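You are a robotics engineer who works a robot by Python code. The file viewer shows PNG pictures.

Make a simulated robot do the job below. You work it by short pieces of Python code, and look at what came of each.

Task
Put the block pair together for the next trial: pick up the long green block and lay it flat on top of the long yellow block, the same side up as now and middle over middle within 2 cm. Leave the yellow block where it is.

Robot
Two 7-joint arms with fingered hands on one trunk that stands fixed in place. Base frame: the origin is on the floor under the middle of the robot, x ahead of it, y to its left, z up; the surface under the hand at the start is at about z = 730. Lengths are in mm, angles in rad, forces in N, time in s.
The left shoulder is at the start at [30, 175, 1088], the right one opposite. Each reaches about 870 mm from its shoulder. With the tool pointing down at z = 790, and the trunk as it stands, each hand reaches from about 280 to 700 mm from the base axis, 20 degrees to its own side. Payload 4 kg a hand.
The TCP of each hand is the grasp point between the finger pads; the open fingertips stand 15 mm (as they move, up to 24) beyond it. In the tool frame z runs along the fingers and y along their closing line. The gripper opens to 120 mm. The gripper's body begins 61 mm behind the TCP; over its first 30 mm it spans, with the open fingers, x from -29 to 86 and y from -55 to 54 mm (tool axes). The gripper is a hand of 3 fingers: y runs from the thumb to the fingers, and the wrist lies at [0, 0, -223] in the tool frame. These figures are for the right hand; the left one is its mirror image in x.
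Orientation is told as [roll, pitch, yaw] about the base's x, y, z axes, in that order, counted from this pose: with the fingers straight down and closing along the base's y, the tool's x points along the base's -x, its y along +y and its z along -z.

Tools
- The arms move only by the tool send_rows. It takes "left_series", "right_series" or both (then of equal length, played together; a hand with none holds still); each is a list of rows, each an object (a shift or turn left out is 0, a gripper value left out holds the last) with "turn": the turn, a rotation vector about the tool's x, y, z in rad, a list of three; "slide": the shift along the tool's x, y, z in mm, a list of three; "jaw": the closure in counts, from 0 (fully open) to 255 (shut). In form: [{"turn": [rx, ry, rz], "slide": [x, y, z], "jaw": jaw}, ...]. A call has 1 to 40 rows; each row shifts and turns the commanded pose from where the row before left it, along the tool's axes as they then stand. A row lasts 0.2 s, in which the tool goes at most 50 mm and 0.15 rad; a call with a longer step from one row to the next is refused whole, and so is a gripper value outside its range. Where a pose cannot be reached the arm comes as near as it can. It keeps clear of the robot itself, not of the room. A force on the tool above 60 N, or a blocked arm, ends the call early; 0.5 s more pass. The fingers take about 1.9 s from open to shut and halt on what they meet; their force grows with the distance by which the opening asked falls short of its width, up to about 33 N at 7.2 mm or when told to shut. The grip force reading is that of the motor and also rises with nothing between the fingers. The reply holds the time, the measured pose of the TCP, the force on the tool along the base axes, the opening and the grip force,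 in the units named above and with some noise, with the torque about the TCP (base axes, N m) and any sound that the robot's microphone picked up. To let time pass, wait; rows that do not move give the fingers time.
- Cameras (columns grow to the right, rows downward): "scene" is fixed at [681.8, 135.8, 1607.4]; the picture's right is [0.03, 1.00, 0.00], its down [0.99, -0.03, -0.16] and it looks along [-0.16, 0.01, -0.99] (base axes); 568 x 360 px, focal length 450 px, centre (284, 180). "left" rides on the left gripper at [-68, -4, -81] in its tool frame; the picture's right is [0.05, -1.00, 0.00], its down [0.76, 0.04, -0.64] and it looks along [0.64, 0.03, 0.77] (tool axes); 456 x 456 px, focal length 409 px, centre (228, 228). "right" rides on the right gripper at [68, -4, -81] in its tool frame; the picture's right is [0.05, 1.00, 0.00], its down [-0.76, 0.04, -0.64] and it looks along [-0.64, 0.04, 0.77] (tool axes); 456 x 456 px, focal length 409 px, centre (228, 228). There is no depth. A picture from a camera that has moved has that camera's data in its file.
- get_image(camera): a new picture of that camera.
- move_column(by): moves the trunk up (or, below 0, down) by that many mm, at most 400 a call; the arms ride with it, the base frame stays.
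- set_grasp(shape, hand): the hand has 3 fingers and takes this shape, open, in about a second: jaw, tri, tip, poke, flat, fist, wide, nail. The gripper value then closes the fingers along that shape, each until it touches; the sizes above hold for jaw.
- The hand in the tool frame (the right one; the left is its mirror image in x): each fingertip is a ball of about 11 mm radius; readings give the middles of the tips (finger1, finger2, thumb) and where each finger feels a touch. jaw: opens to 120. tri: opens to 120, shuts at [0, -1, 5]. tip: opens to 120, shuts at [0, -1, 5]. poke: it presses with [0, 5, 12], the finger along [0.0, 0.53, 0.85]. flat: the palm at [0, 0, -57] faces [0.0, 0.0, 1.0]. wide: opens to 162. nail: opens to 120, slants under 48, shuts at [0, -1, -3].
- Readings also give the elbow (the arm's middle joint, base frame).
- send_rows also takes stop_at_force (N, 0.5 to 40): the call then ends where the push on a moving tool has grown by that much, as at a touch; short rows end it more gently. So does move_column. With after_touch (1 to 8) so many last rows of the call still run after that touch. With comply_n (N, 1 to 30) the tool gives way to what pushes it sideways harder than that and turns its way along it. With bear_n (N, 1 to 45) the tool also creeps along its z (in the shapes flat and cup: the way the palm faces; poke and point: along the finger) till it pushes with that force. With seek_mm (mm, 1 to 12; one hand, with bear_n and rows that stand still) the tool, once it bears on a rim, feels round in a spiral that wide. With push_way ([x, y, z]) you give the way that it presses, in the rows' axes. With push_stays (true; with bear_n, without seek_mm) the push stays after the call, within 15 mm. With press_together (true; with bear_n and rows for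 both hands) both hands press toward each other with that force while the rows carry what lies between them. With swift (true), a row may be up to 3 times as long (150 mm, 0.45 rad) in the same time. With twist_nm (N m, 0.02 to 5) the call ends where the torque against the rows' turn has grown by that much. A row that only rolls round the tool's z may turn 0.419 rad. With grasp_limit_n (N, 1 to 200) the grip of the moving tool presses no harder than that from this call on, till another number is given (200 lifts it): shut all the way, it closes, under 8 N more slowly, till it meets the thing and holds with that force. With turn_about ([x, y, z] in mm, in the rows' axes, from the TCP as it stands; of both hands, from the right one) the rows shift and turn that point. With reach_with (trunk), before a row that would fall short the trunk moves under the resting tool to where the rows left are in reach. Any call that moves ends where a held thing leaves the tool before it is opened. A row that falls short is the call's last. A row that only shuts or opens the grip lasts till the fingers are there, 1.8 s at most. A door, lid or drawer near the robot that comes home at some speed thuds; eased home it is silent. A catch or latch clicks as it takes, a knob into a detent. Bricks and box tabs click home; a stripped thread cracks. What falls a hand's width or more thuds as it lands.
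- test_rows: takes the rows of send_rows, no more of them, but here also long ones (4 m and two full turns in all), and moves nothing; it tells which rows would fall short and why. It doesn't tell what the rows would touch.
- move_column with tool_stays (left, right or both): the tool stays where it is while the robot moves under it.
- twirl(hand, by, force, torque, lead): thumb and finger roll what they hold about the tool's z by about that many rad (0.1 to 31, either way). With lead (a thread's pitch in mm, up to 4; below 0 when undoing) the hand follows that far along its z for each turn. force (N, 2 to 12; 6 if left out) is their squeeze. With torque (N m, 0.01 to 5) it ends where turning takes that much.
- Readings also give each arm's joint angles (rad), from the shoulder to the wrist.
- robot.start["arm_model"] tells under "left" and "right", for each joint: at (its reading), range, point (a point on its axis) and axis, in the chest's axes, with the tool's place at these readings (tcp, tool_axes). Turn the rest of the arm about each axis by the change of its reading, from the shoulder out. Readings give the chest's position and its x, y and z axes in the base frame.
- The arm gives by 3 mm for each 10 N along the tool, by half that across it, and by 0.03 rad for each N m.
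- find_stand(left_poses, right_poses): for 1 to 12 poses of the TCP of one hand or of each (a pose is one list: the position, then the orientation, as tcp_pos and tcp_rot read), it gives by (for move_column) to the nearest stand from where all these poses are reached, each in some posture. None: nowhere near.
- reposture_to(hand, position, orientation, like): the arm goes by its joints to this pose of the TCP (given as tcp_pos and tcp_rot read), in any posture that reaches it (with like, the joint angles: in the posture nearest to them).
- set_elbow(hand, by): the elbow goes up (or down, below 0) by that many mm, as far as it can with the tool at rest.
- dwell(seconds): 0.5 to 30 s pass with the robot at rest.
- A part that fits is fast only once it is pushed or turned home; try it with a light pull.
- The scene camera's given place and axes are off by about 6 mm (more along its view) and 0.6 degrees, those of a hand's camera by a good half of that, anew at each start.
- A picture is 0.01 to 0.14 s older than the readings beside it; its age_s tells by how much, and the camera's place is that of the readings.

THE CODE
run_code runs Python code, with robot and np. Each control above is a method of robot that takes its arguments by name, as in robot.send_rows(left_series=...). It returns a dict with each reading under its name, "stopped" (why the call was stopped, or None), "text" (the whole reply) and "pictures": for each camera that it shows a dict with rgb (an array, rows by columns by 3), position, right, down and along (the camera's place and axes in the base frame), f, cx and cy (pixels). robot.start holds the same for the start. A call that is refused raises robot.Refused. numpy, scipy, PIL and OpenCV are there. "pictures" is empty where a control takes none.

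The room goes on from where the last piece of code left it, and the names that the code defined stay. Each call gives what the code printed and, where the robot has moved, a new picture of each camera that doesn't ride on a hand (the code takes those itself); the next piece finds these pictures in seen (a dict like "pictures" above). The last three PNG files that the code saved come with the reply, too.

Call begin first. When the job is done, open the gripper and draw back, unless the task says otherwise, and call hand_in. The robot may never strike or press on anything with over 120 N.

Request:
begin()

```text
The code runs in /workdir/runs/start0.
clock: 0.0
left_tcp_pos: [419.4, 317.6, 999.4]
left_tcp_rot: [0.001, 0.001, 0.0]
left_contact_force: [-0.9, 0.1, -0.7]
left_ft_torque: [-0.01, -0.01, -0.02]
left_finger_gap: 120.2
left_grip_force: 0.1
left_shape: jaw
left_fingertips: [[-15.6, 71.5, 5.1], [15.1, 71.0, 5.6], [0.1, -71.3, 3.3]]
left_joint angles: [0.147, 0.265, -0.093, 1.883, -0.393, 0.949, 1.56]
left_elbow: [150.2, 300.9, 1375.9]
right_tcp_pos: [447.6, -15.1, 937.2]
right_tcp_rot: [0.0, -0.001, 0.0]
right_contact_force: [0.1, 0.1, 0.6]
right_ft_torque: [0.02, 0.02, 0.0]
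right_finger_gap: 119.9
right_grip_force: 0.0
right_shape: jaw
right_fingertips: [[14.7, 70.1, 5.2], [-15.8, 70.8, 4.6], [0.0, -71.6, 2.8]]
right_joint angles: [-0.367, 0.682, 0.042, 1.81, -0.471, 0.848, -0.822]
right_elbow: [252.4, -176.4, 1340.4]
trunk travel left (down, up): [-150.0, 390.0]
chest position: [1.2, -0.3, 1088.1]
chest axes: [[1.0, 0.0004, -0.0004], [-0.0004, 1.0, 0.0], [0.0004, 0.0, 1.0]]
at 0 s; pictures: scene
```

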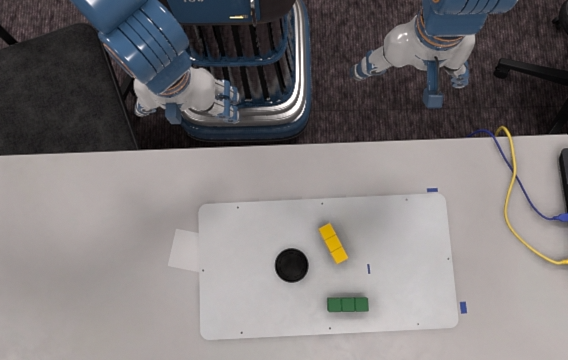

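```python
from PIL import Image
import numpy as np
print(robot.start.keys())
print(robot.start['arm_model'])
def getpic(c):
    r=robot.get_image(camera=c)
    return r['pictures'][c]
P={}
for c in ['scene','left','right']:
    P[c]=getpic(c)
    print(c,{k:v for k,v in P[c].items() if k!='rgb'})
im=Image.fromarray(P['scene']['rgb']); im.crop((180,170,480,360)).resize((1500,950),Image.BICUBIC).save('sc.png')
Image.fromarray(P['left']['rgb']).resize((912,912),Image.BICUBIC).save('l.png')
Image.fromarray(P['right']['rgb']).resize((912,912),Image.BICUBIC).save('r.png')
```

```text
dict_keys(['stopped', 'text', 'clock', 'left_tcp_pos', 'left_tcp_rot', 'left_contact_force', 'left_ft_torque', 'left_finger_gap', 'left_grip_force', 'left_shape', 'left_fingertips', 'left_joint angles', 'left_elbow', 'right_tcp_pos', 'right_tcp_rot', 'right_contact_force', 'right_ft_torque', 'right_finger_gap', 'right_grip_force', 'right_shape', 'right_fingertips', 'right_joint angles', 'right_elbow', 'trunk travel left (down, up)', 'chest position', 'chest axes', 'pictures', 'arm_model'])
{'left': {'at': [0.14608, 0.26477, -0.09198, 1.88286, -0.39235, 0.94894, 1.56032], 'range': [[-2.25147, 2.25147], [-1.46608, 2.05949], [-2.56563, 2.56563], [0.03491, 2.56563], [-2.86234, 2.86234], [-2.00713, 2.00713], [-3.00197, 3.00197]], 'point': [[29.7, 120.1, -150.1], [29.6, 175.0, 0.2], [55.4, 211.6, 89.4], [149.4, 301.6, 286.0], [248.5, 316.4, 255.8], [418.4, 318.2, 134.2], [418.4, 318.2, 64.2]], 'axis': [[-0.0003, 0.3429, 0.9394], [-0.1454, 0.9294, -0.3393], [-0.2585, -0.3667, -0.8937], [-0.2325, 0.9216, -0.3109], [-0.813, -0.0087, 0.5823], [-0.0107, 0.9999, 0.0], [-0.0004, 0.0, 1.0]], 'slides': [False, False, False, False, False, False, False], 'tcp': [418.4, 318.2, -88.4], 'tool_axes': [[-1.0, -0.0003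, -0.0004], [-0.0003, 1.0, 0.0], [0.0004, 0.0, -1.0]]}, 'right': {'at': [-0.36634, 0.6826, 0.04136, 1.80991, -0.47089, 0.84893, -0.82153], 'range': [[-2.25147, 2.25147], [-1.46608, 2.05949], [-2.56563, 2.56563], [0.03491, 2.56563], [-2.86234, 2.86234], [-2.00713, 2.00713], [-3.00197, 3.00197]], 'point': [[29.7, -120.2, -150.1], [29.6, -175.1, 0.2], [88.4, -180.4, 80.7], [251.0, -174.5, 251.2], [331.7, -121.7, 210.4], [446.5, -14.9, 72.4], [446.6, -14.9, 2.4]], 'axis': [[0.0003, 0.3429, -0.9394], [-0.3583, 0.877, 0.3201], [0.5887, -0.0539, 0.8066], [-0.388, 0.8565, 0.3404], [0.5497, 0.5114, -0.6605], [-0.6814, 0.7319, -0.0002], [0.0004, 0.0, -1.0]], 'slides': [False, False, False, False, False, False, False], 'tcp': [446.6, -14.9, -150.2], 'tool_axes': [[-1.0, -0.0004, -0.0004], [-0.0004, 1.0, 0.0], [0.0004, 0.0, -1.0]]}}
scene {'position': array([ 681.8,  135.8, 1607.4]), 'right': array([0.0328, 0.9995, 0.    ]), 'down': array([ 0.987 , -0.0324, -0.1575]), 'along': array([-0.1574,  0.0052, -0.9875]), 'f': 449.7, 'cx': 284.0, 'cy': 180.0, 'age_s': 0.033}
left {'position': array([ 486.6,  314.5, 1080.7]), 'right': array([-5.330e-02, -9.986e-01,  7.000e-04]), 'down': array([-0.7643,  0.0412,  0.6435]), 'along': array([-0.6427,  0.0338, -0.7654]), 'f': 408.6, 'cx': 228.0, 'cy': 228.0, 'age_s': 0.025}
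right {'position': array([ 379.4,  -17.7, 1016.7]), 'right': array([-5.460e-02,  9.985e-01, -2.000e-04]), 'down': array([0.7637, 0.0419, 0.6443]), 'along': array([ 0.6433,  0.0351, -0.7648]), 'f': 408.6, 'cx': 228.0, 'cy': 228.0, 'age_s': 0.052}
at 0 s; pictures: sc.png, l.png, r.png
```

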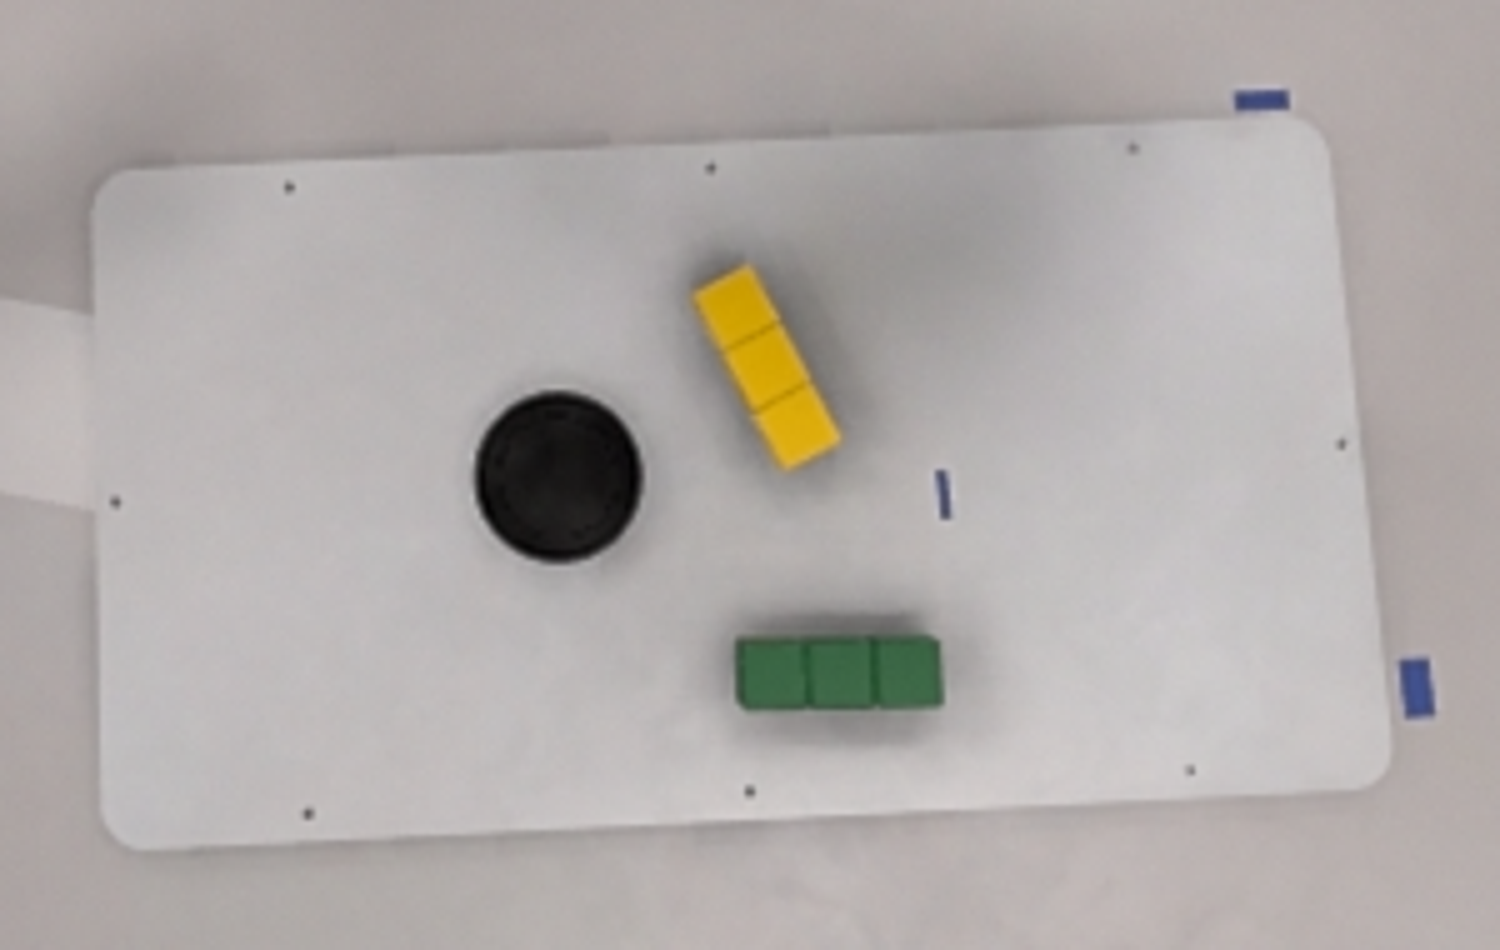

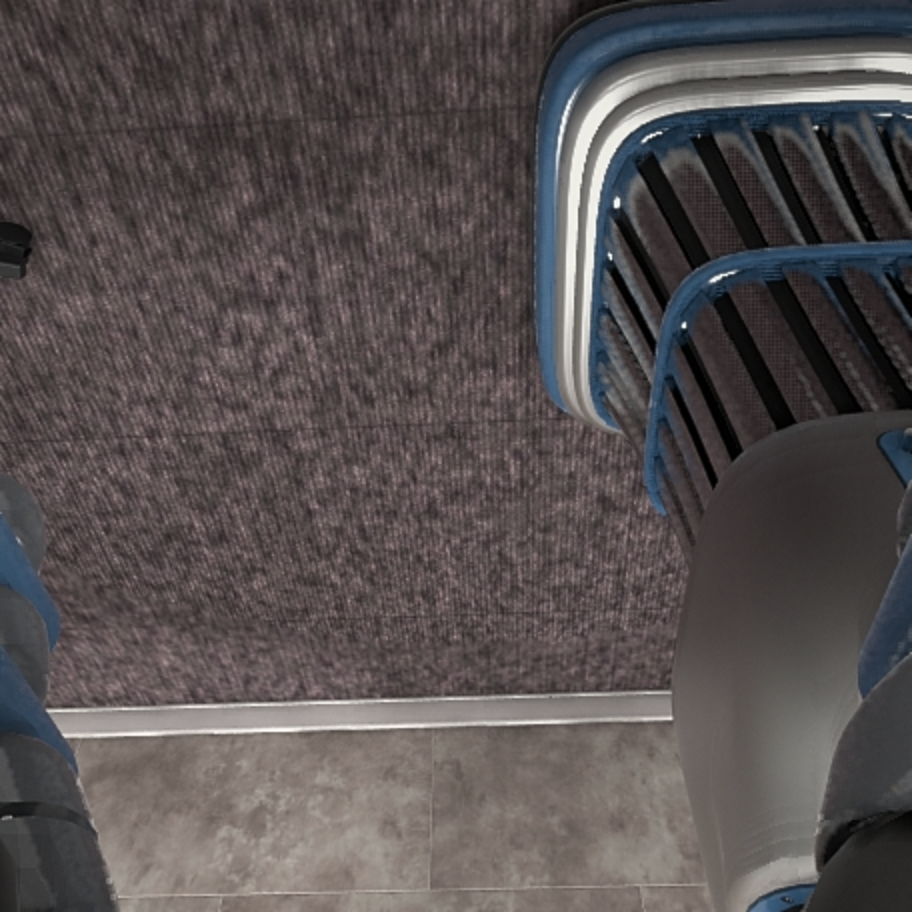

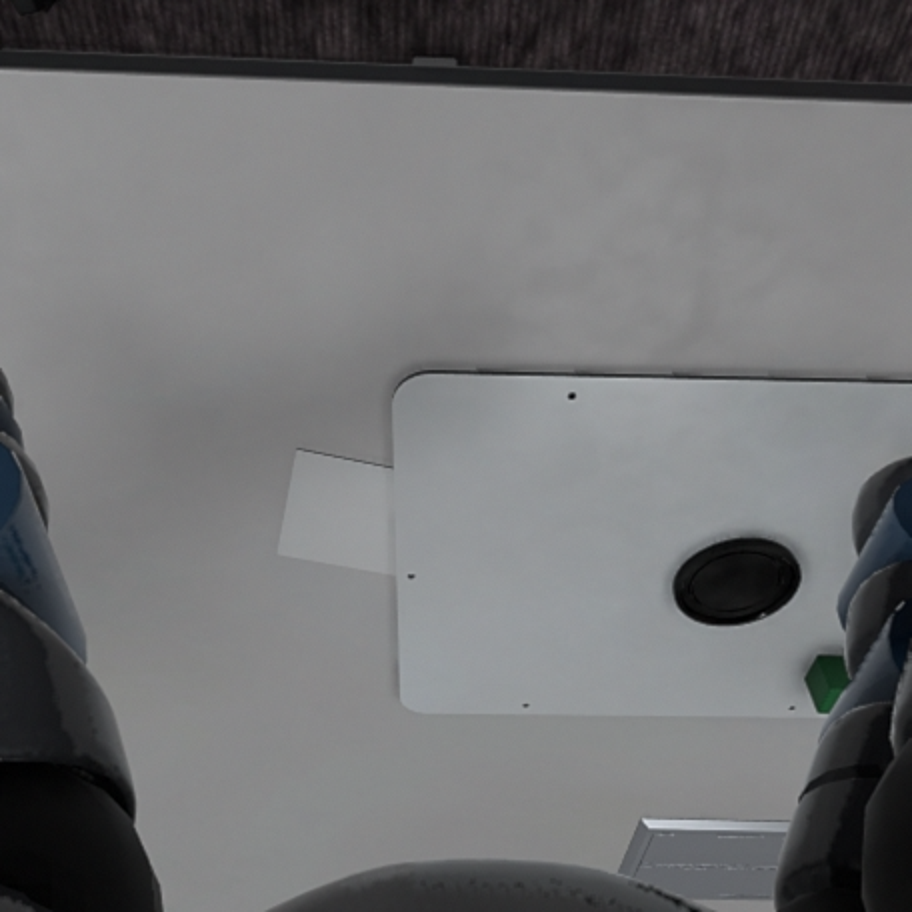

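```python
from scipy.spatial.transform import Rotation as Rot
import cv2
R0=np.diag([-1.,1,-1])
def Rm(rpy): return Rot.from_euler('xyz',rpy).as_matrix()@R0
def rpy_of(R): return Rot.from_matrix(R@R0.T).as_euler('xyz')
def ray(p,u,v):
    d=p['along']+(u-p['cx'])/p['f']*p['right']+(v-p['cy'])/p['f']*p['down']; return d/np.linalg.norm(d)
def onz(p,u,v,z):
    d=ray(p,u,v); return p['position']+d*(z-p['position'][2])/d[2]
def proj(p,X):
    d=np.array(X)-p['position']; w=d@p['along']
    return np.array([p['cx']+p['f']*(d@p['right'])/w,p['cy']+p['f']*(d@p['down'])/w])
def tri(obs):
    A=np.zeros((3,3));b=np.zeros(3)
    for p,u,v in obs:
        d=ray(p,u,v);M=np.eye(3)-np.outer(d,d);A+=M;b+=M@p['position']
    X=np.linalg.solve(A,b);return X,[np.round(proj(p,X)-[u,v],1) for p,u,v in obs]
S0=P['scene']
for nm,(a,b) in dict(g1=(738,638),g2=(940,636),g3=(943,707),g4=(740,709),y1=(692,293),y2=(750,264),y3=(842,438),y4=(786,471),puck=(558,477)).items():
    print(nm,onz(S0,180+a/5,170+b/5,760).round(1))
for s,r in [((289,187),(572,396)),((115,502),(411,576)),((308,813),(526,706)),((750,791),(792,708))]:
    print(tri([(S0,180+s[0]/5,170+s[1]/5),(P['right'],r[0]/2,r[1]/2)]))
for sh in ['tip','tri','nail','jaw']:
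    r=robot.set_grasp(shape=sh,hand='left'); print(sh,r['left_finger_gap'],r['left_fingertips'])
    for j in [60,100,200]:
        r=robot.send_rows(left_series=[{'jaw':j}]); print('  ',j,r['left_finger_gap'],r['left_fingertips'])
    r=robot.send_rows(left_series=[{'jaw':0}])
print(r['text'])
```

```text
g1 [767.4 212.9 760. ]
g2 [769.1 286.9 760. ]
g3 [794.3 286.5 760. ]
g4 [792.5 212.5 760. ]
y1 [641.1 201.7 760. ]
y2 [631. 224. 760.]
y3 [696.5 255.  760. ]
y4 [707.9 233.6 760. ]
puck [707.3 149.1 760. ]
(array([592.22719543,  46.63345396, 718.1461743 ]), [array([-0.2,  0.1]), array([ 0.6, -0.2])])
(array([712.4388327 , -22.74296671, 722.11574162]), [array([-0.5,  0.1]), array([ 1. , -0.2])])
(array([829.86044243,  51.03914919, 723.56652353]), [array([ 0.1, -0. ]), array([-0.1,  0. ])])
(array([826.909742  , 219.88200922, 721.37066214]), [array([ 0.8, -0.5]), array([-1.4,  0.3])])
tip 120.2 [[-15.6, 71.5, 5.1], [15.1, 71.0, 5.6], [0.1, -71.3, 3.3]]
   60 91.1 [[-15.4, 54.9, 5.1], [14.7, 55.7, 4.9], [0.2, -55.7, 3.8]]
   100 71.7 [[-15.2, 47.0, 4.6], [15.7, 47.4, 4.8], [0.3, -47.6, 2.8]]
   200 24.6 [[-14.9, 21.8, 4.1], [15.2, 21.3, 4.5], [0.0, -22.0, 1.9]]
tri 119.5 [[-15.0, 69.9, 5.2], [14.7, 71.3, 4.6], [-0.6, -71.2, 4.3]]
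   60 91.9 [[-14.6, 56.1, 5.6], [15.3, 55.6, 4.3], [-0.1, -57.2, 3.4]]
   100 71.8 [[-14.3, 45.6, 5.0], [14.7, 45.9, 5.3], [-0.3, -48.0, 2.9]]
   200 26.4 [[-14.5, 21.1, 2.6], [14.8, 19.7, 3.0], [0.1, -20.2, 0.6]]
nail 118.7 [[-15.0, 71.4, 4.1], [14.2, 70.5, 4.7], [0.2, -72.0, 2.8]]
   60 91.3 [[-14.9, 55.2, 5.3], [14.4, 54.8, 4.9], [0.0, -57.7, 3.4]]
   100 72.0 [[-15.2, 45.4, 5.7], [15.0, 45.9, 4.8], [-0.1, -48.0, 2.6]]
   200 25.3 [[-15.9, 23.7, -3.7], [14.3, 21.7, -3.8], [-0.5, -22.6, -5.7]]
jaw 118.0 [[-14.8, 70.3, 3.7], [14.9, 70.1, 5.5], [0.3, -71.0, 3.2]]
   60 91.0 [[-15.4, 56.3, 5.0], [14.3, 54.9, 4.7], [-0.9, -57.0, 4.4]]
   100 73.1 [[-14.8, 46.8, 4.4], [15.4, 46.9, 5.5], [-0.1, -48.8, 3.4]]
   200 26.5 [[-15.5, 21.2, 2.9], [15.4, 20.0, 3.2], [0.6, -20.9, 0.5]]
clock: 28.4
left_tcp_pos: [419.5, 317.4, 999.4]
left_tcp_rot: [0.001, 0.001, 0.0]
left_contact_force: [0.0, 0.1, -0.6]
left_mean force: [-0.05, -0.14, 0.03]
left_ft_torque: [0.0, -0.01, 0.01]
left_finger_gap: 118.1
left_grip_force: 0.1
left_shape: jaw
left_fingertips: [[-14.5, 70.0, 4.8], [14.8, 70.1, 4.8], [-0.1, -72.5, 3.2]]
left_joint angles: [0.147, 0.265, -0.093, 1.883, -0.393, 0.949, 1.56]
left_elbow: [150.2, 300.9, 1375.9]
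right_tcp_pos: [447.6, -15.4, 937.2]
right_tcp_rot: [0.0, -0.001, 0.0]
right_contact_force: [0.1, -0.2, -0.7]
right_mean force: [-0.02, -0.21, -0.24]
right_ft_torque: [-0.01, -0.01, -0.03]
right_finger_gap: 119.9
right_grip_force: 0.0
right_shape: jaw
right_fingertips: [[14.7, 70.1, 5.2], [-15.8, 70.8, 4.6], [0.0, -71.6, 2.8]]
right_joint angles: [-0.367, 0.682, 0.042, 1.81, -0.471, 0.848, -0.822]
right_elbow: [252.4, -176.4, 1340.4]
left joints allow a turn about the tool's z of: [4.712, -1.571]
trunk travel left (down, up): [-150.0, 390.0]
chest position: [1.2, -0.3, 1088.1]
chest axes: [[1.0, 0.0, -0.0004], [0.0, 1.0, 0.0], [0.0004, 0.0, 1.0]]
at 28 s; pictures: scene
```

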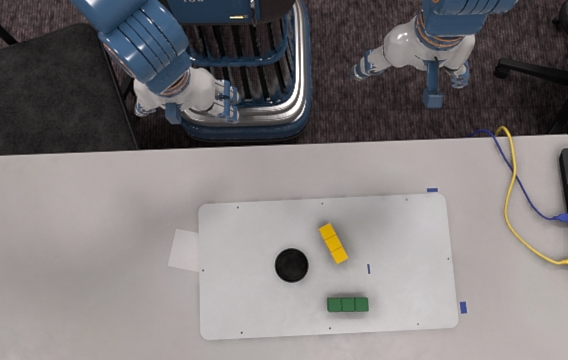

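```python
AM=robot.start['arm_model']
def fk(q,hand='left',full=False):
    m=AM[hand];T=np.eye(4);pts=[]
    for i in range(7):
        a=np.array(m['axis'][i]);a/=np.linalg.norm(a);p=np.array(m['point'][i])
        pts.append(T[:3,:3]@p+T[:3,3])
        Rr=Rot.from_rotvec(a*(q[i]-m['at'][i])).as_matrix();Ti=np.eye(4);Ti[:3,:3]=Rr;Ti[:3,3]=p-Rr@p;T=T@Ti
    pos=T[:3,:3]@np.array(m['tcp'])+T[:3,3];R=T[:3,:3]@np.array(m['tool_axes']).T
    return (pos,R,pts) if full else (pos,R)
for q4 in [0.035,0.2,0.3,0.4,0.5,0.6,0.8,1.0]:
    q=list(AM['left']['at']);q[3]=q4;_,_,pts=fk(q,full=True);print(q4,np.linalg.norm(pts[5]-pts[1]))
for pit in [-20,-25,-30,-35,-40]:
    r=robot.find_stand(left_poses=[[785,252,750,0,np.radians(pit),0]]);print(pit,r['text'])
for pit in [0,-5,-10,-15,-20]:
    r=robot.find_stand(left_poses=[[670,230,775,0,np.radians(pit),0]]);print('Y',pit,r['text'])
for pit in [-10,-20,-30,-35]:
    r=robot.find_stand(left_poses=[[670,230,775,0,np.radians(pit),np.radians(-66)]]);print('Y-66',pit,r['text'])
```

```text
0.035 641.1929487129516
0.2 644.0288079289154
0.3 643.6187003405719
0.4 641.6023985509205
0.5 637.9849661122349
0.6 632.7754882678785
0.8 617.6367075782912
1.0 596.3381237634561
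-20 by: None
-25 by: None
-30 by: None
-35 by: None
-40 by: None
Y 0 by: None
Y -5 by: None
Y -10 by: -100.0
Y -15 by: -100.0
Y -20 by: -100.0
Y-66 -10 by: None
Y-66 -20 by: None
Y-66 -30 by: None
Y-66 -35 by: None
at 28 s; pictures: scene
```

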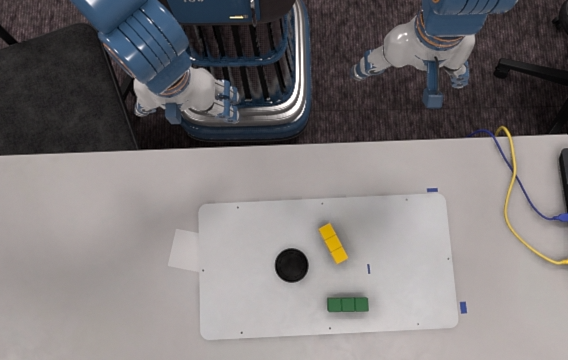

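```python
last=r if 'left_tcp_pos' in r else None
def state():
    return robot.get_image(camera='scene')
st=state();print(st.keys())
def mkrows(p0,Ra,p1,Rb,step=40,astep=0.12,nmin=1,jaw=None):
    p0=np.array(p0,float);p1=np.array(p1,float)
    rv=Rot.from_matrix(Ra.T@Rb).as_rotvec()
    n=int(max(nmin,np.ceil(np.linalg.norm(p1-p0)/step),np.ceil(np.linalg.norm(rv)/astep)))
    rows=[];R=Ra.copy()
    for i in range(n):
        row={'slide':(R.T@((p1-p0)/n)).tolist(),'turn':(rv/n).tolist()}
        if jaw is not None: row['jaw']=jaw
        rows.append(row);R=R@Rot.from_rotvec(rv/n).as_matrix()
    return rows
for pit in [-45,-50,-55,-60,-70]:
    r=robot.find_stand(left_poses=[[785,252,750,0,np.radians(pit),0]]);print(pit,r['text'])
for pit in [-35,-40,-45,-50]:
    rows=mkrows([419.5,317.5,999.4],Rm([0,0,0]),[785,252,750],Rm([0,np.radians(pit),0]))
    print(pit,robot.test_rows(left_series=rows)['text'])
```

```text
dict_keys(['stopped', 'text', 'taken', 'pictures'])
-45 by: -100.0
-50 by: -100.0
-55 by: -100.0
-60 by: -100.0
-70 by: -100.0
-35 left hand would fall short: row 12 (row 12: the arm is stretched; short by 9.0 mm and 0.017 rad; the last pose is in reach with the trunk moved by -50.0 mm; with reach_with the robot looks for a place from which the rows are in reach)
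left fingertips at the last pose, as now bent (base frame): [[800.0, 322.0, 755.0], [775.0, 322.0, 738.0], [786.0, 180.0, 748.0]]
-40 every row is in reach
left fingertips at the last pose, as now bent (base frame): [[799.0, 322.0, 756.0], [776.0, 322.0, 737.0], [786.0, 180.0, 748.0]]
-45 every row is in reach
left fingertips at the last pose, as now bent (base frame): [[798.0, 322.0, 757.0], [777.0, 322.0, 736.0], [786.0, 180.0, 748.0]]
-50 every row is in reach
left fingertips at the last pose, as now bent (base frame): [[798.0, 322.0, 759.0], [779.0, 322.0, 736.0], [787.0, 180.0, 748.0]]
at 28 s; pictures: scene
```

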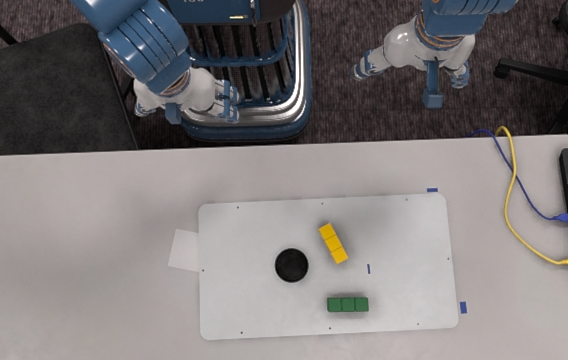

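```python
def show(r,h='left'):
    print('stop',r['stopped'],'| pos',r[h+'_tcp_pos'],'rot',np.degrees(r[h+'_tcp_rot']).round(1),'F',r[h+'_contact_force'],'gap',r[h+'_finger_gap'],'grip',r[h+'_grip_force'],'elbow',r[h+'_elbow'],'q',r[h+'_joint angles'])
    for l in r['text'].split('\n'):
        if any(k in l for k in ['short','sound','touch','heard','mean']) and not l.startswith('right'): print('   ',l)
r=robot.move_column(by=-110,tool_stays='both');print(r['text'])
cur=r
def go(p,rpy_deg,step=30,astep=0.1,nmin=1,jaw=None,test=True,hold=0,**kw):
    global cur
    R=rpy_deg if np.shape(rpy_deg)==(3,3) else Rm(np.radians(rpy_deg))
    rows=mkrows(cur['left_tcp_pos'],Rm(cur['left_tcp_rot']),p,R,step,astep,nmin,jaw)
    rows+= [{} for _ in range(hold)]
    if test:
        t=robot.test_rows(left_series=rows)['text']
        if 'every row is in reach' not in t:
            print('NOT MOVED',t);return None
    cur=robot.send_rows(left_series=rows,**kw);show(cur);return cur
go([690,240,880],[0,-35,0])
V1=getpic('left');Image.fromarray(V1['rgb']).resize((912,912),Image.BICUBIC).save('l.png')
```

```text
clock: 30.7
left_tcp_pos: [419.1, 318.2, 999.9]
left_tcp_rot: [0.001, 0.001, 0.0]
left_contact_force: [0.4, 0.5, 0.9]
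left_ft_torque: [-0.05, 0.0, 0.04]
left_finger_gap: 118.2
left_grip_force: 0.1
left_shape: jaw
left_fingertips: [[-14.5, 70.0, 4.8], [14.7, 71.1, 4.8], [-0.1, -72.5, 3.2]]
left_joint angles: [0.099, 0.154, -0.033, 1.679, -0.358, 1.279, 1.538]
left_elbow: [114.7, 294.4, 1278.1]
right_tcp_pos: [447.0, -14.4, 938.3]
right_tcp_rot: [0.0, -0.001, 0.002]
right_contact_force: [0.3, 0.4, 0.3]
right_ft_torque: [-0.02, -0.01, -0.01]
right_finger_gap: 119.9
right_grip_force: 0.0
right_shape: jaw
right_fingertips: [[14.7, 70.1, 5.2], [-15.8, 70.8, 4.6], [0.0, -71.6, 2.8]]
right_joint angles: [-0.405, 0.531, 0.093, 1.672, -0.391, 1.143, -0.883]
right_elbow: [212.5, -187.8, 1257.8]
trunk travel left (down, up): [-40.0, 500.0]
chest position: [-0.2, 1.3, 979.1]
chest axes: [[1.0, 0.0, -0.0003], [0.0, 1.0, 0.0], [0.0003, 0.0, 1.0]]
stop None | pos [687.2, 238.0, 879.3] rot [ -0.2 -35.2   0.1] F [0.2, 0.1, 0.1] gap 118.2 grip 0.0 elbow [276.9, 257.3, 1190.9] q [-0.003, 0.724, -0.099, 1.382, -0.461, 0.428, 1.773]
at 33 s; pictures: scene, l.png
```

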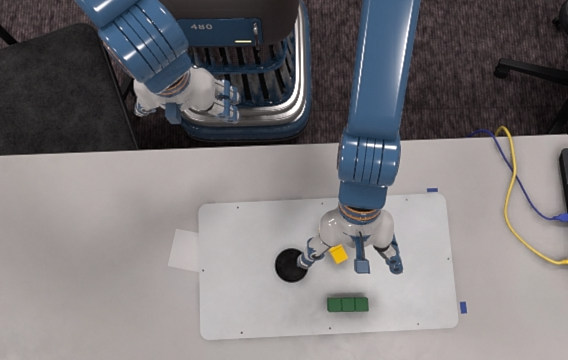

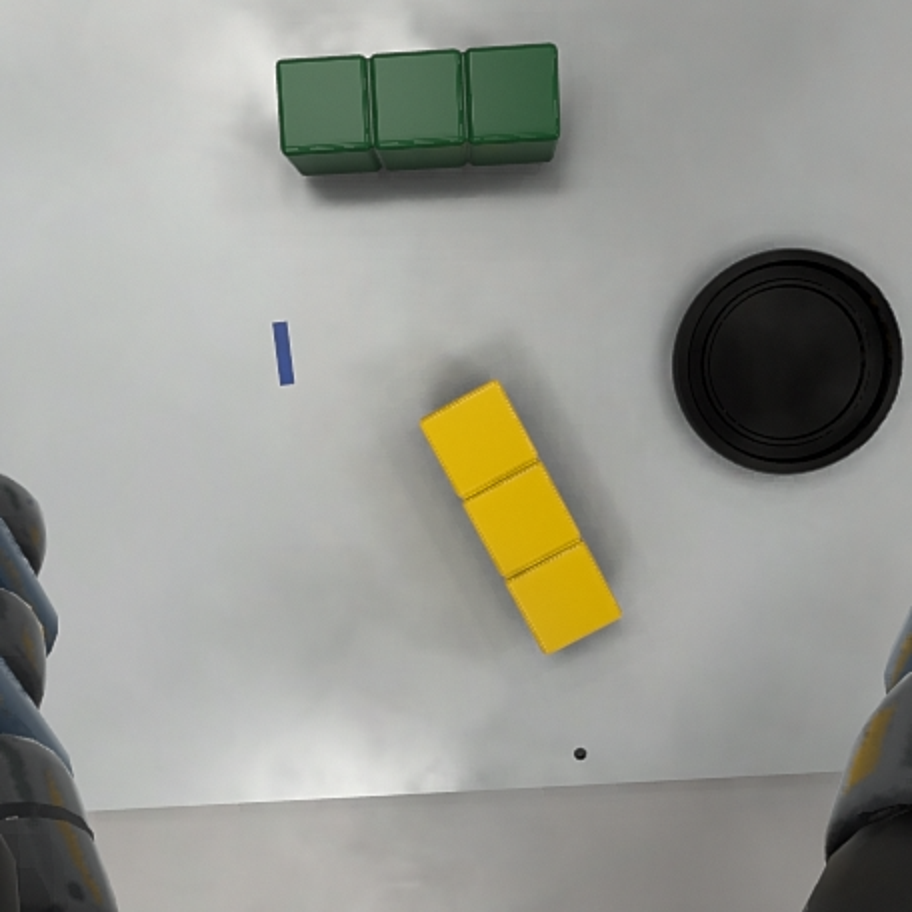

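```python
go([770,290,860],[0,-40,0],hold=2)
V2=getpic('left');Image.fromarray(V2['rgb']).resize((912,912),Image.BICUBIC).save('l2.png')
go([750,190,860],[0,-40,0],hold=2)
V3=getpic('left');Image.fromarray(V3['rgb']).resize((912,912),Image.BICUBIC).save('l3.png')
for V in (V1,V2,V3): print({k:v for k,v in V.items() if k!='rgb'})
```

```text
stop None | pos [770.8, 289.8, 863.2] rot [  0.2 -39.8  -0.1] F [0.4, 0.5, 0.7] gap 118.2 grip 0.1 elbow [326.0, 273.4, 1098.3] q [0.164, 1.011, 0.042, 0.859, -0.386, 0.552, 1.541]
    left_mean force: [0.22, 0.23, -0.03]
stop None | pos [752.5, 193.2, 857.2] rot [  0.2 -39.9  -0.1] F [0.1, 0.9, 0.0] gap 118.2 grip 0.1 elbow [319.8, 215.1, 1135.9] q [-0.063, 0.948, -0.12, 1.117, -0.494, 0.41, 1.859]
    left_mean force: [-0.84, -0.32, 0.3]
{'position': array([695.3, 235. , 985.1]), 'right': array([-0.0468, -0.9984, -0.0292]), 'down': array([-0.9954,  0.0441,  0.0858]), 'along': array([-0.0843,  0.0331, -0.9959]), 'f': 408.6, 'cx': 228.0, 'cy': 228.0, 'age_s': 0.028}
{'position': array([771.2, 286.1, 967.1]), 'right': array([-0.0406, -0.9984, -0.0384]), 'down': array([-0.9991,  0.0404,  0.0039]), 'along': array([-0.0024,  0.0385, -0.9993]), 'f': 408.6, 'cx': 228.0, 'cy': 228.0, 'age_s': 0.034}
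{'position': array([751.8, 189.6, 963.8]), 'right': array([-0.0408, -0.9983, -0.0394]), 'down': array([-0.9992,  0.0407,  0.0054]), 'along': array([-0.0037,  0.0396, -0.9992]), 'f': 408.6, 'cx': 228.0, 'cy': 228.0, 'age_s': 0.056}
at 36 s; pictures: scene, l2.png, l3.png
```

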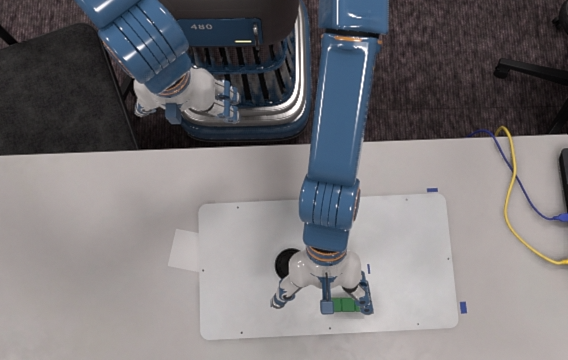

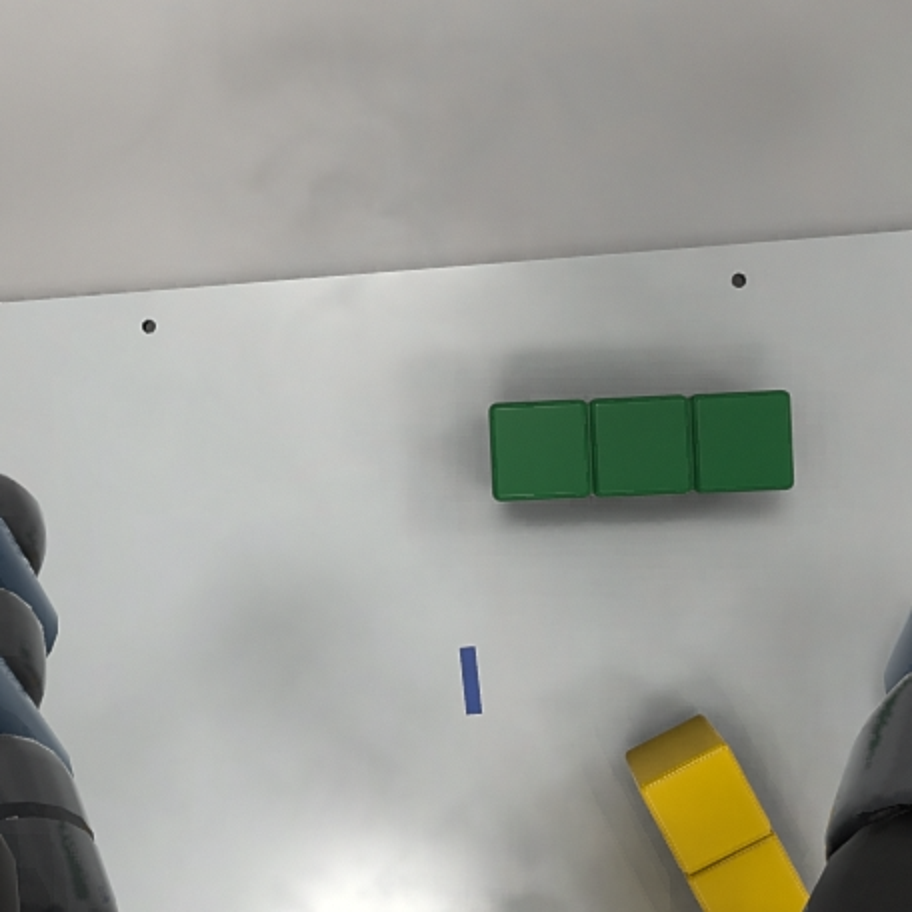

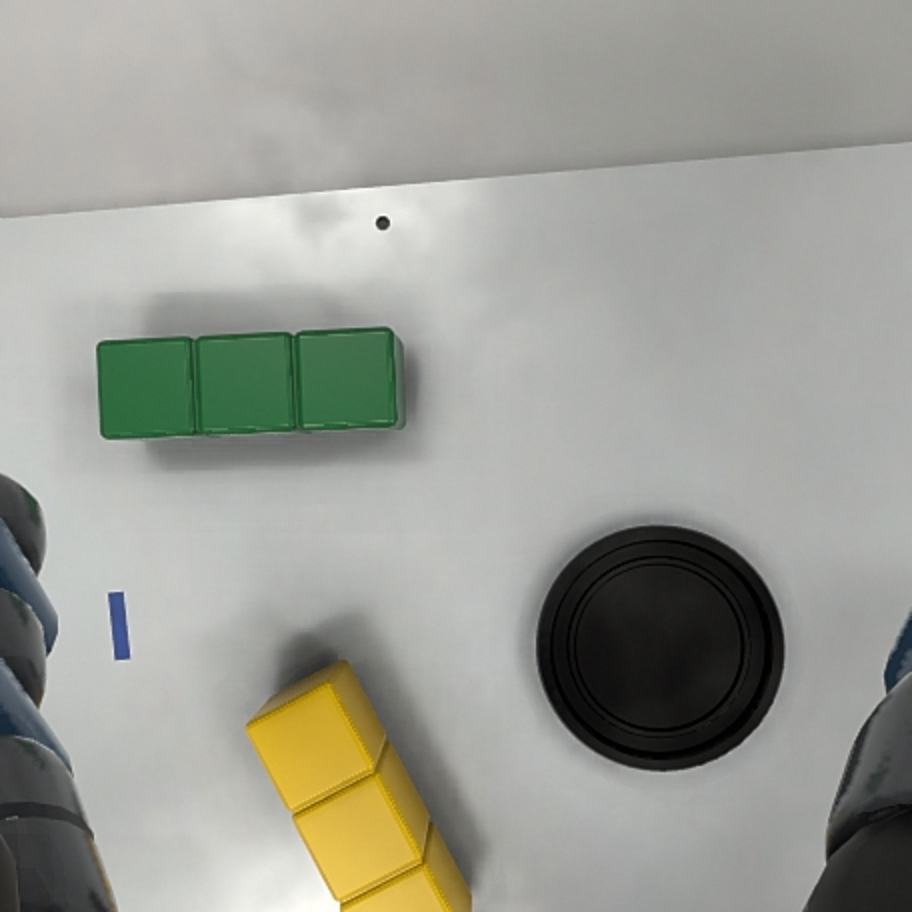

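```python
np.set_printoptions(precision=1,suppress=True)
def T(name,*obs):
    X,e=tri([(V,u/2-0.0,v/2-0.0) for V,u,v in obs]);print(name,X,e);return X
gA=T('g far-left',(V1,276,60),(V2,489,404),(V3,96,341))
gB=T('g far-right',(V1,557,42),(V2,790,390),(V3,393,326))
gC=T('g near-right',(V1,560,138),(V2,795,489),(V3,398,428))
gD=T('g near-left',(V1,280,155),(V2,493,501),(V3,101,439))
T('tape',(V1,280,322),(V2,467,647),(V3,115,592))
T('tape2',(V1,287,384),(V2,474,714),(V3,123,659))
T('screw',(V2,739,280),(V3,382.5,223))
yA=T('y far-left',(V1,420,423),(V2,640,789),(V3,246,726))
yB=T('y far-right',(V1,498,379),(V2,726,743),(V3,332,682))
T('y seam r',(V1,540,460),(V2,773,833),(V3,375,771))
T('y seam l',(V1,463,499),(V2,687,875),(V3,293,813))
T('y bottom far-right',(V2,702,714),(V3,347,659))
T('puck',(V1,788,360),(V3,661,648))
r=robot.dwell(seconds=1);show(r);cur=r
```

```text
g far-left [783.1 285.1 764.5] [array([-1.1, -0.8]), array([0.2, 0.4]), array([1.1, 0.2])]
g far-right [783.5 211.4 763.7] [array([-0.6, -0.5]), array([0. , 0.2]), array([0.6, 0.2])]
g near-right [758.9 211.3 764.1] [array([-0.2, -0.1]), array([-0.1,  0.8]), array([ 0.2, -0.8])]
g near-left [758.9 285.3 764.1] [array([-0.3, -0.6]), array([-0.2,  0.6]), array([ 0.7, -0.1])]
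tape [717.3 294.  741.3] [array([-0.8, -0.6]), array([-0.1,  0.8]), array([ 1. , -0.3])]
tape2 [698.7 292.8 741.1] [array([-0.3, -0.3]), array([-0.1,  0.8]), array([ 0.6, -0.5])]
screw [815.3 215.8 741.6] [array([-0. ,  0.2]), array([ 0. , -0.2])]
y far-left [686.3 251.9 763.8] [array([-0.4, -0.6]), array([-0.2,  0.7]), array([ 0.8, -0. ])]
y far-right [696.9 230.2 763.5] [array([-0.3, -0.1]), array([0.1, 0.9]), array([ 0.4, -0.8])]
y seam r [674.8 220.1 764.6] [array([-0.7, -0.5]), array([0. , 1.1]), array([ 0.9, -0.5])]
y seam l [664.8 241.2 764. ] [array([-0.3, -0.2]), array([0.1, 0.8]), array([ 0.4, -0.6])]
y bottom far-right [697.  230.5 741.5] [array([-0.1,  0.8]), array([ 0.1, -0.8])]
puck [698.4 146.4 746.9] [array([0.3, 0.1]), array([-0.3, -0.2])]
stop None | pos [752.4, 193.6, 857.1] rot [  0.2 -39.9  -0.1] F [0.0, 0.0, 0.2] gap 118.2 grip 0.0 elbow [320.3, 220.2, 1139.6] q [-0.061, 0.948, -0.12, 1.117, -0.492, 0.41, 1.857]
    left_mean force: [-0.35, 0.14, -0.04]
at 37 s; pictures: scene
```

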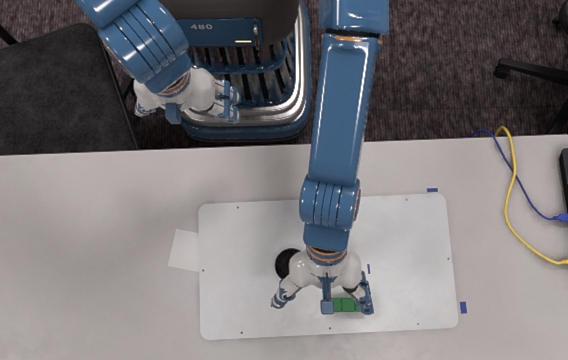

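```python
def snap(name=None):
    global cur
    cur=robot.dwell(seconds=0.5)
    V=getpic('left');V['tcp']=np.array(cur['left_tcp_pos']);V['R']=Rm(cur['left_tcp_rot'])
    if name: Image.fromarray(V['rgb']).resize((912,912),Image.BICUBIC).save(name)
    return V
Vs=[]
Vs.append(snap())
go([700,230,860],[0,-40,-65],hold=2);Vs.append(snap('a.png'))
go([730,230,870],[0,-30,0],hold=2);Vs.append(snap())
go([720,250,860],[0,-40,50],hold=2);Vs.append(snap('b.png'))
go([730,240,840],[0,-55,0],hold=2);Vs.append(snap('c.png'))
```

```text
stop None | pos [700.4, 229.4, 861.4] rot [ -0.2 -40.2 -65. ] F [0.8, -0.8, 0.4] gap 118.2 grip 0.0 elbow [337.1, 303.0, 1026.8] q [0.403, 1.22, 0.724, 0.475, -0.342, 1.312, 0.246]
    left_mean force: [-0.62, 0.53, 0.34]
stop None | pos [728.3, 229.7, 869.0] rot [ -0.1 -30.4  -0.2] F [0.3, 0.6, -0.3] gap 118.2 grip 0.0 elbow [315.3, 251.8, 1135.6] q [0.07, 0.916, 0.065, 1.023, -0.52, 0.698, 1.744]
    left_mean force: [-0.12, -0.01, -0.46]
stop None | pos [720.3, 249.0, 861.0] rot [  0.1 -40.   50.1] F [-0.2, -0.5, -1.2] gap 118.2 grip 0.1 elbow [332.3, 144.3, 1121.2] q [-0.307, 1.101, -0.518, 0.956, -0.623, 0.822, 2.871]
    left_mean force: [-0.12, -0.16, -0.03]
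stop None | pos [729.7, 241.1, 839.6] rot [  0.  -54.9   0. ] F [-0.9, -0.1, 0.2] gap 118.2 grip 0.0 elbow [310.5, 171.8, 1158.4] q [-0.298, 0.962, -0.688, 1.48, -0.815, -0.297, 2.461]
    left_mean force: [-0.15, -0.34, -0.16]
at 51 s; pictures: scene, a.png, b.png, c.png
```

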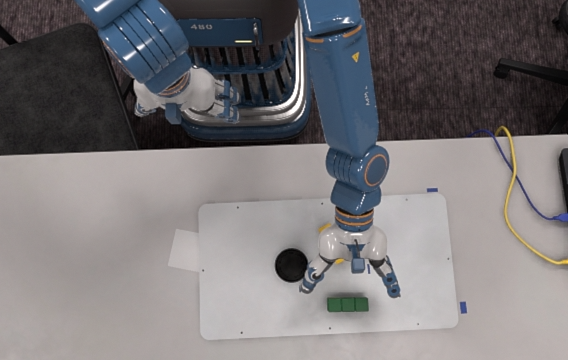

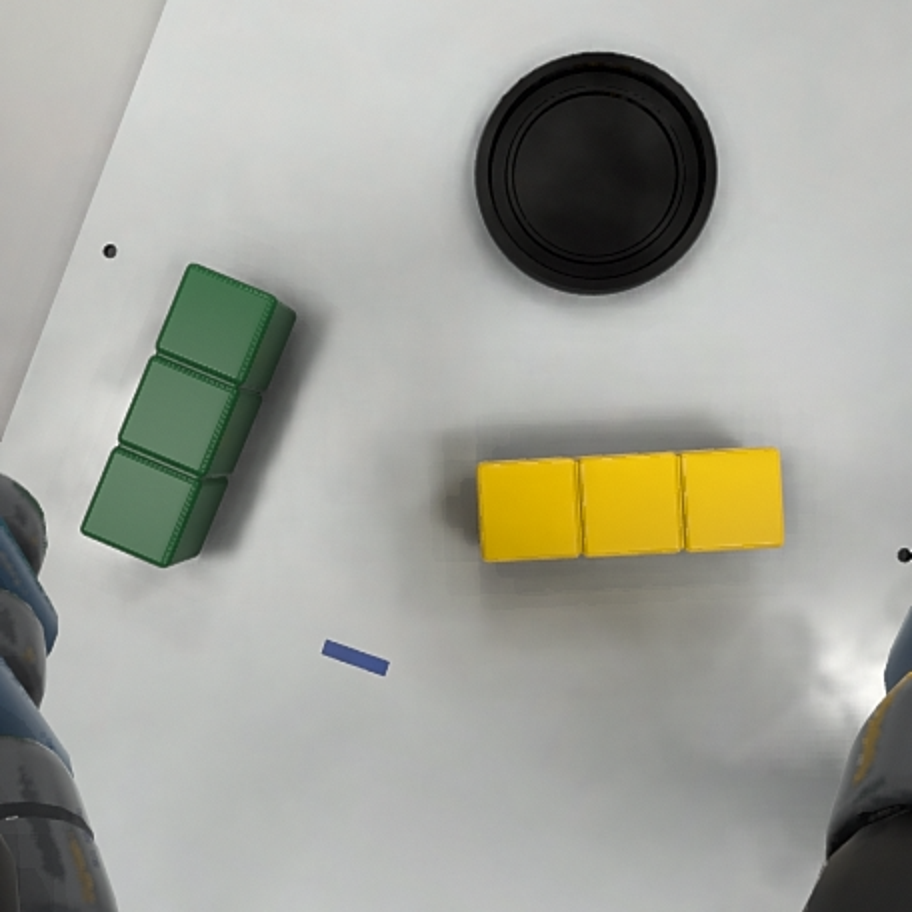

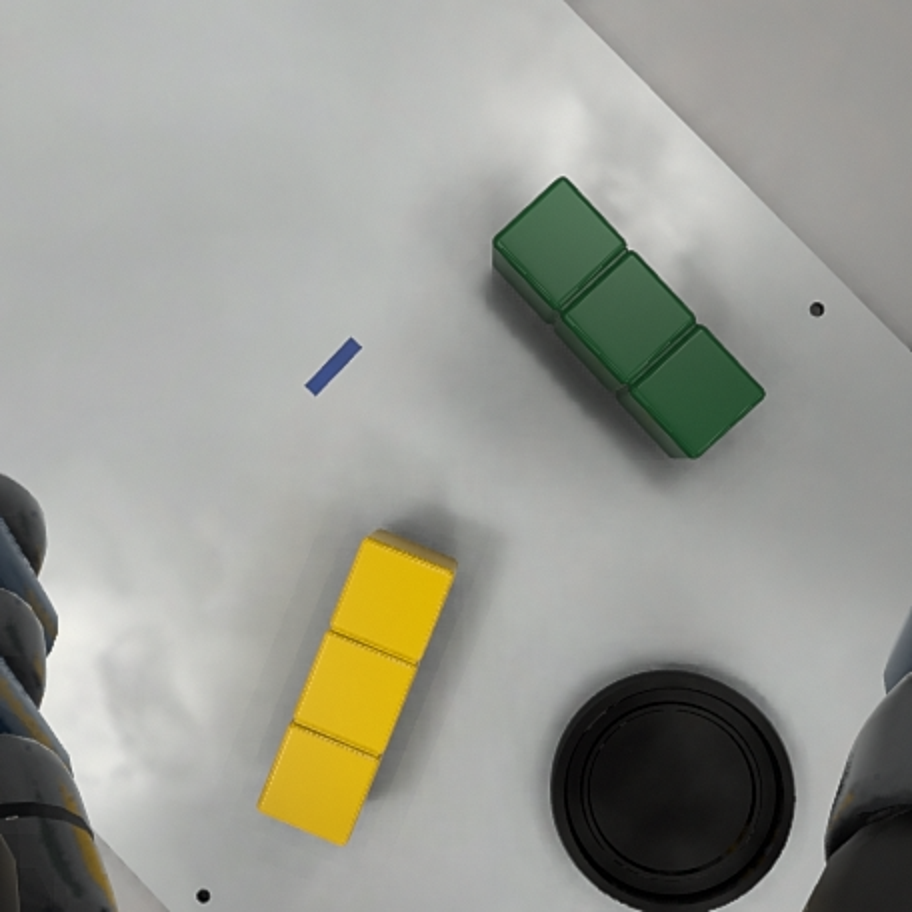

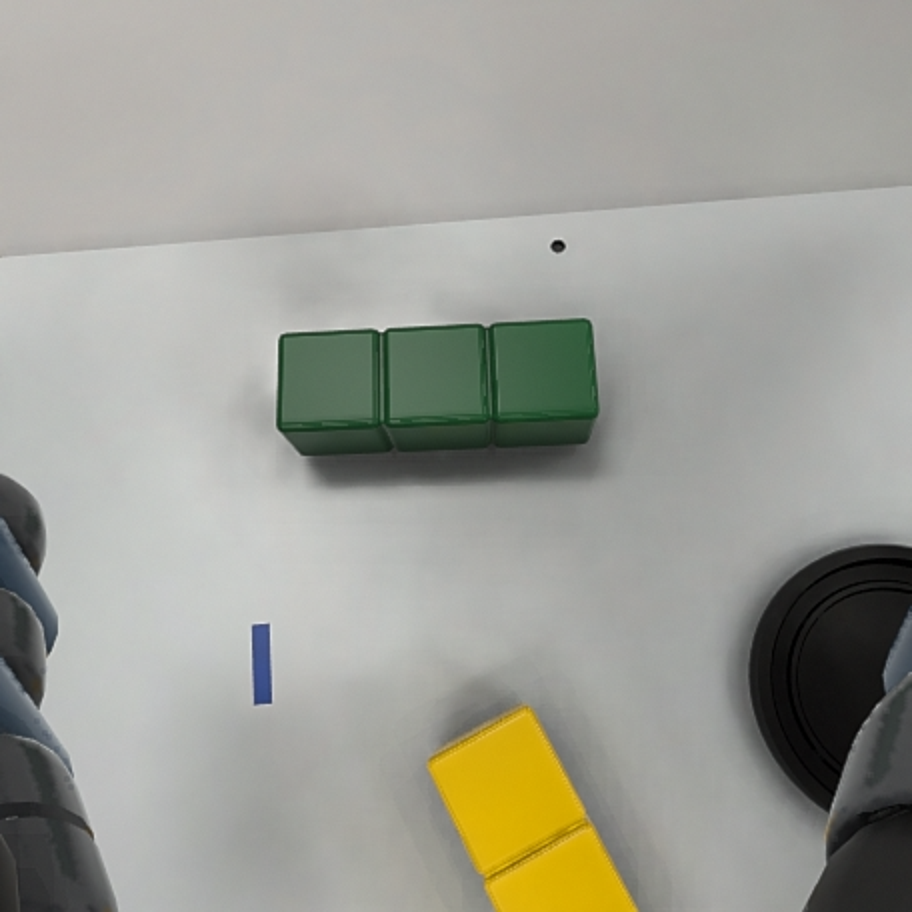

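```python
from scipy.optimize import least_squares
allV=[V1,V2,V3]+Vs
pts0=dict(tape=[708,293.4,741.2],s1=[815.3,215.8,741.5],s2=onz(V1,290,377,741.3),s3=onz(V2,74.5,163,741.3))
def blob(V,uv,kind,rad=12):
    im=V['rgb'].astype(float);u,v=int(round(uv[0])),int(round(uv[1]))
    if kind=='tape': rad=30
    if u<5 or v<5 or u>450 or v>452: return None
    u0,v0=max(u-rad,0),max(v-rad,0);w=im[v0:v+rad+1,u0:u+rad+1]
    if kind=='tape':
        s=w[...,2]-w[...,0];s=np.clip(s-np.median(s),0,None);m=s>0.4*s.max()
        if s.max()<30:return None
    else:
        g=w.mean(2);s=np.median(g)-g;m=s>45
    n,lab,stt,cen=cv2.connectedComponentsWithStats(m.astype(np.uint8))
    if n<2:return None
    k=1+np.argmin([np.linalg.norm(cen[i]+[u0,v0]-uv) for i in range(1,n)])
    if kind!='tape' and not 12<stt[k,4]<80: return None
    return cen[k]+[u0,v0]+0.5
obs=[]
for i,V in enumerate(allV):
    for k,X in pts0.items():
        b=blob(V,proj(V,X),k)
        if b is not None: obs.append((i,k,b));print(i,k,b,b-proj(V,X))
def corr(V,c):
    A=np.array([V['right'],V['down'],V['along']]).T
    B=A@Rot.from_rotvec(c[3:6]).as_matrix()
    W=dict(V);W['position']=V['position']+A@c[:3];W['right'],W['down'],W['along']=B.T;return W
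keys=list(pts0)
def res(x):
    c=x[:6];X=x[6:].reshape(-1,3);o=[]
    for i,k,b in obs:o+=list((proj(corr(allV[i],c),X[keys.index(k)])-b)/0.7)
    o+=list(c[:3]/3)+list(c[3:]/0.006)+list((X[:,2]-X[:,2].mean())/1.0)
    return o
sol=least_squares(res,np.r_[np.zeros(6),np.ravel([pts0[k] for k in keys])],x_scale=np.r_[1,1,1,.003,.003,.003,np.ones(12)])
CC=sol.x[:6];print(CC[:3],np.degrees(CC[3:]),sol.x[6:].reshape(-1,3),np.std(sol.fun))
print(np.sqrt(np.diag(np.linalg.inv(sol.jac.T@sol.jac))))
def T(name,*obs):
    X,e=tri([(corr(V,CC),u/2,v/2) for V,u,v in obs]);print(name,X,e);return X
a,b,c=Vs[1],Vs[3],Vs[4]
gA=T('g far-left',(V1,276,60),(V2,489,404),(V3,96,341),(a,79,531),(b,563,174),(c,278,333))
gB=T('g far-right',(V1,557,42),(V2,790,390),(V3,393,326),(a,191,261),(b,768,395),(c,592,317))
gC=T('g near-right',(V1,560,138),(V2,795,489),(V3,398,428),(a,281,297),(b,694,462),(c,600,417))
gD=T('g near-left',(V1,280,155),(V2,493,501),(V3,101,439),(a,165,569),(b,490,242),(c,275,430))
yA=T('y far-left',(V1,420,423),(V2,640,789),(V3,246,726),(a,482,563),(b,365,535),(c,427,765))
yB=T('y far-right',(V1,498,379),(V2,726,743),(V3,332,682),(a,477,463),(b,456,571),(c,527,704))
yC=T('y near-right',(V1,623,616),(a,780,447),(b,343,847))
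yD=T('y near-left',(V1,546,656),(a,785,547),(b,256,808))
G=(gA+gB+gC+gD)/4;Y=(yA+yB+yC+yD)/4
dg=(gA+gD-gB-gC)/2;dy=(yA+yB-yC-yD)/2
print(G,Y,np.degrees(np.arctan2(dg[1],dg[0])),np.degrees(np.arctan2(dy[1],dy[0])),np.linalg.norm(dg),np.linalg.norm(dy))
```

```text
0 tape [141.8 176.7] [0.6 0.6]
0 s2 [290. 377.] [0. 0.]
1 tape [235.4 340.4] [ 0.3 -0.6]
1 s1 [369.4 140.3] [-0.  0.]
1 s3 [ 74.5 163.2] [-0.1  0.1]
2 tape [ 59.7 313.1] [-0.6  0.8]
2 s1 [191.4 111.5] [0.1 0.1]
3 tape [ 60.1 313. ] [-0.6  0.7]
3 s1 [191.8 111.4] [-0.1  0.2]
4 tape [177.8 329. ] [-0.8  0.3]
4 s1 [ 54.8 125.5] [-0.5  0.6]
5 tape [126.6 228.2] [ 1.2 -2.4]
5 s1 [252.4  22.3] [ 0.8 -2. ]
5 s2 [279.  421.2] [ 1.2 -3.5]
6 tape [166.7 183.3] [ 1.7 -1.6]
6 s1 [408.6 154.7] [ 1.5 -1.9]
6 s2 [101.6 448.2] [ 3.5 -2.9]
7 tape [130.9 332.1] [1. 4.]
7 s1 [279.1 123.3] [0.7 4.8]
[-0.8 -0.5  6.7] [-0.  0. -0.] [[708.5 294.  734.6]
 [816.  216.5 734.3]
 [581.3 209.5 732.7]
 [811.1 380.6 733.9]] 1.0940803884995414
[0.9 1.1 0.9 0.  0.  0.  0.2 0.3 1.1 0.4 0.3 1.  0.8 0.4 1.4 0.5 0.7 1.5]
g far-left [783.7 285.9 757.6] [array([-0.9, -2. ]), array([0.4, 0.2]), array([ 1.5, -0. ]), array([0.8, 2.2]), array([0.2, 1. ]), array([-0. , -0.6])]
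g far-right [784.1 212.3 757. ] [array([-0.7, -1.8]), array([0. , 0.1]), array([ 0.7, -0.1]), array([0.9, 1.3]), array([0.1, 1. ]), array([-0.1, -0.2])]
g near-right [759.6 212.2 757.4] [array([-0.2, -1.5]), array([-0.1,  0.5]), array([ 0.3, -1.2]), array([0.6, 1.7]), array([-0.2,  1.5]), array([ 0.3, -0.3])]
g near-left [759.5 285.9 757.9] [array([-0.1, -2.3]), array([0.4, 0.4]), array([ 0.8, -0.5]), array([1.5, 2.1]), array([0.2, 0.3]), array([-0. , -0.1])]
y far-left [687.4 252.9 757.7] [array([-0.9, -2.6]), array([-0.4,  0. ]), array([ 0.1, -0.8]), array([2.2, 0.8]), array([-0.6,  2.2]), array([-0.2, -1. ])]
y far-right [698.1 231.3 757.6] [array([-0.8, -2.4]), array([0., 0.]), array([-0.4, -1.8]), array([1.5, 2. ]), array([-0.6,  2.1]), array([1.6, 0.2])]
y near-right [628.3 197.5 748. ] [array([ 0.6, -1. ]), array([1.4, 1.7]), array([ 0.8, -0.2])]
y near-left [616.4 219.9 745.3] [array([ 0.1, -1. ]), array([1.3, 0.6]), array([ 0.2, -0.3])]
[771.7 249.  757.5] [657.6 225.4 752.1] 90.1726564321834 25.3926762262701 73.68055831305429 78.63376504115713
at 51 s; pictures: none, as the robot has not moved
```

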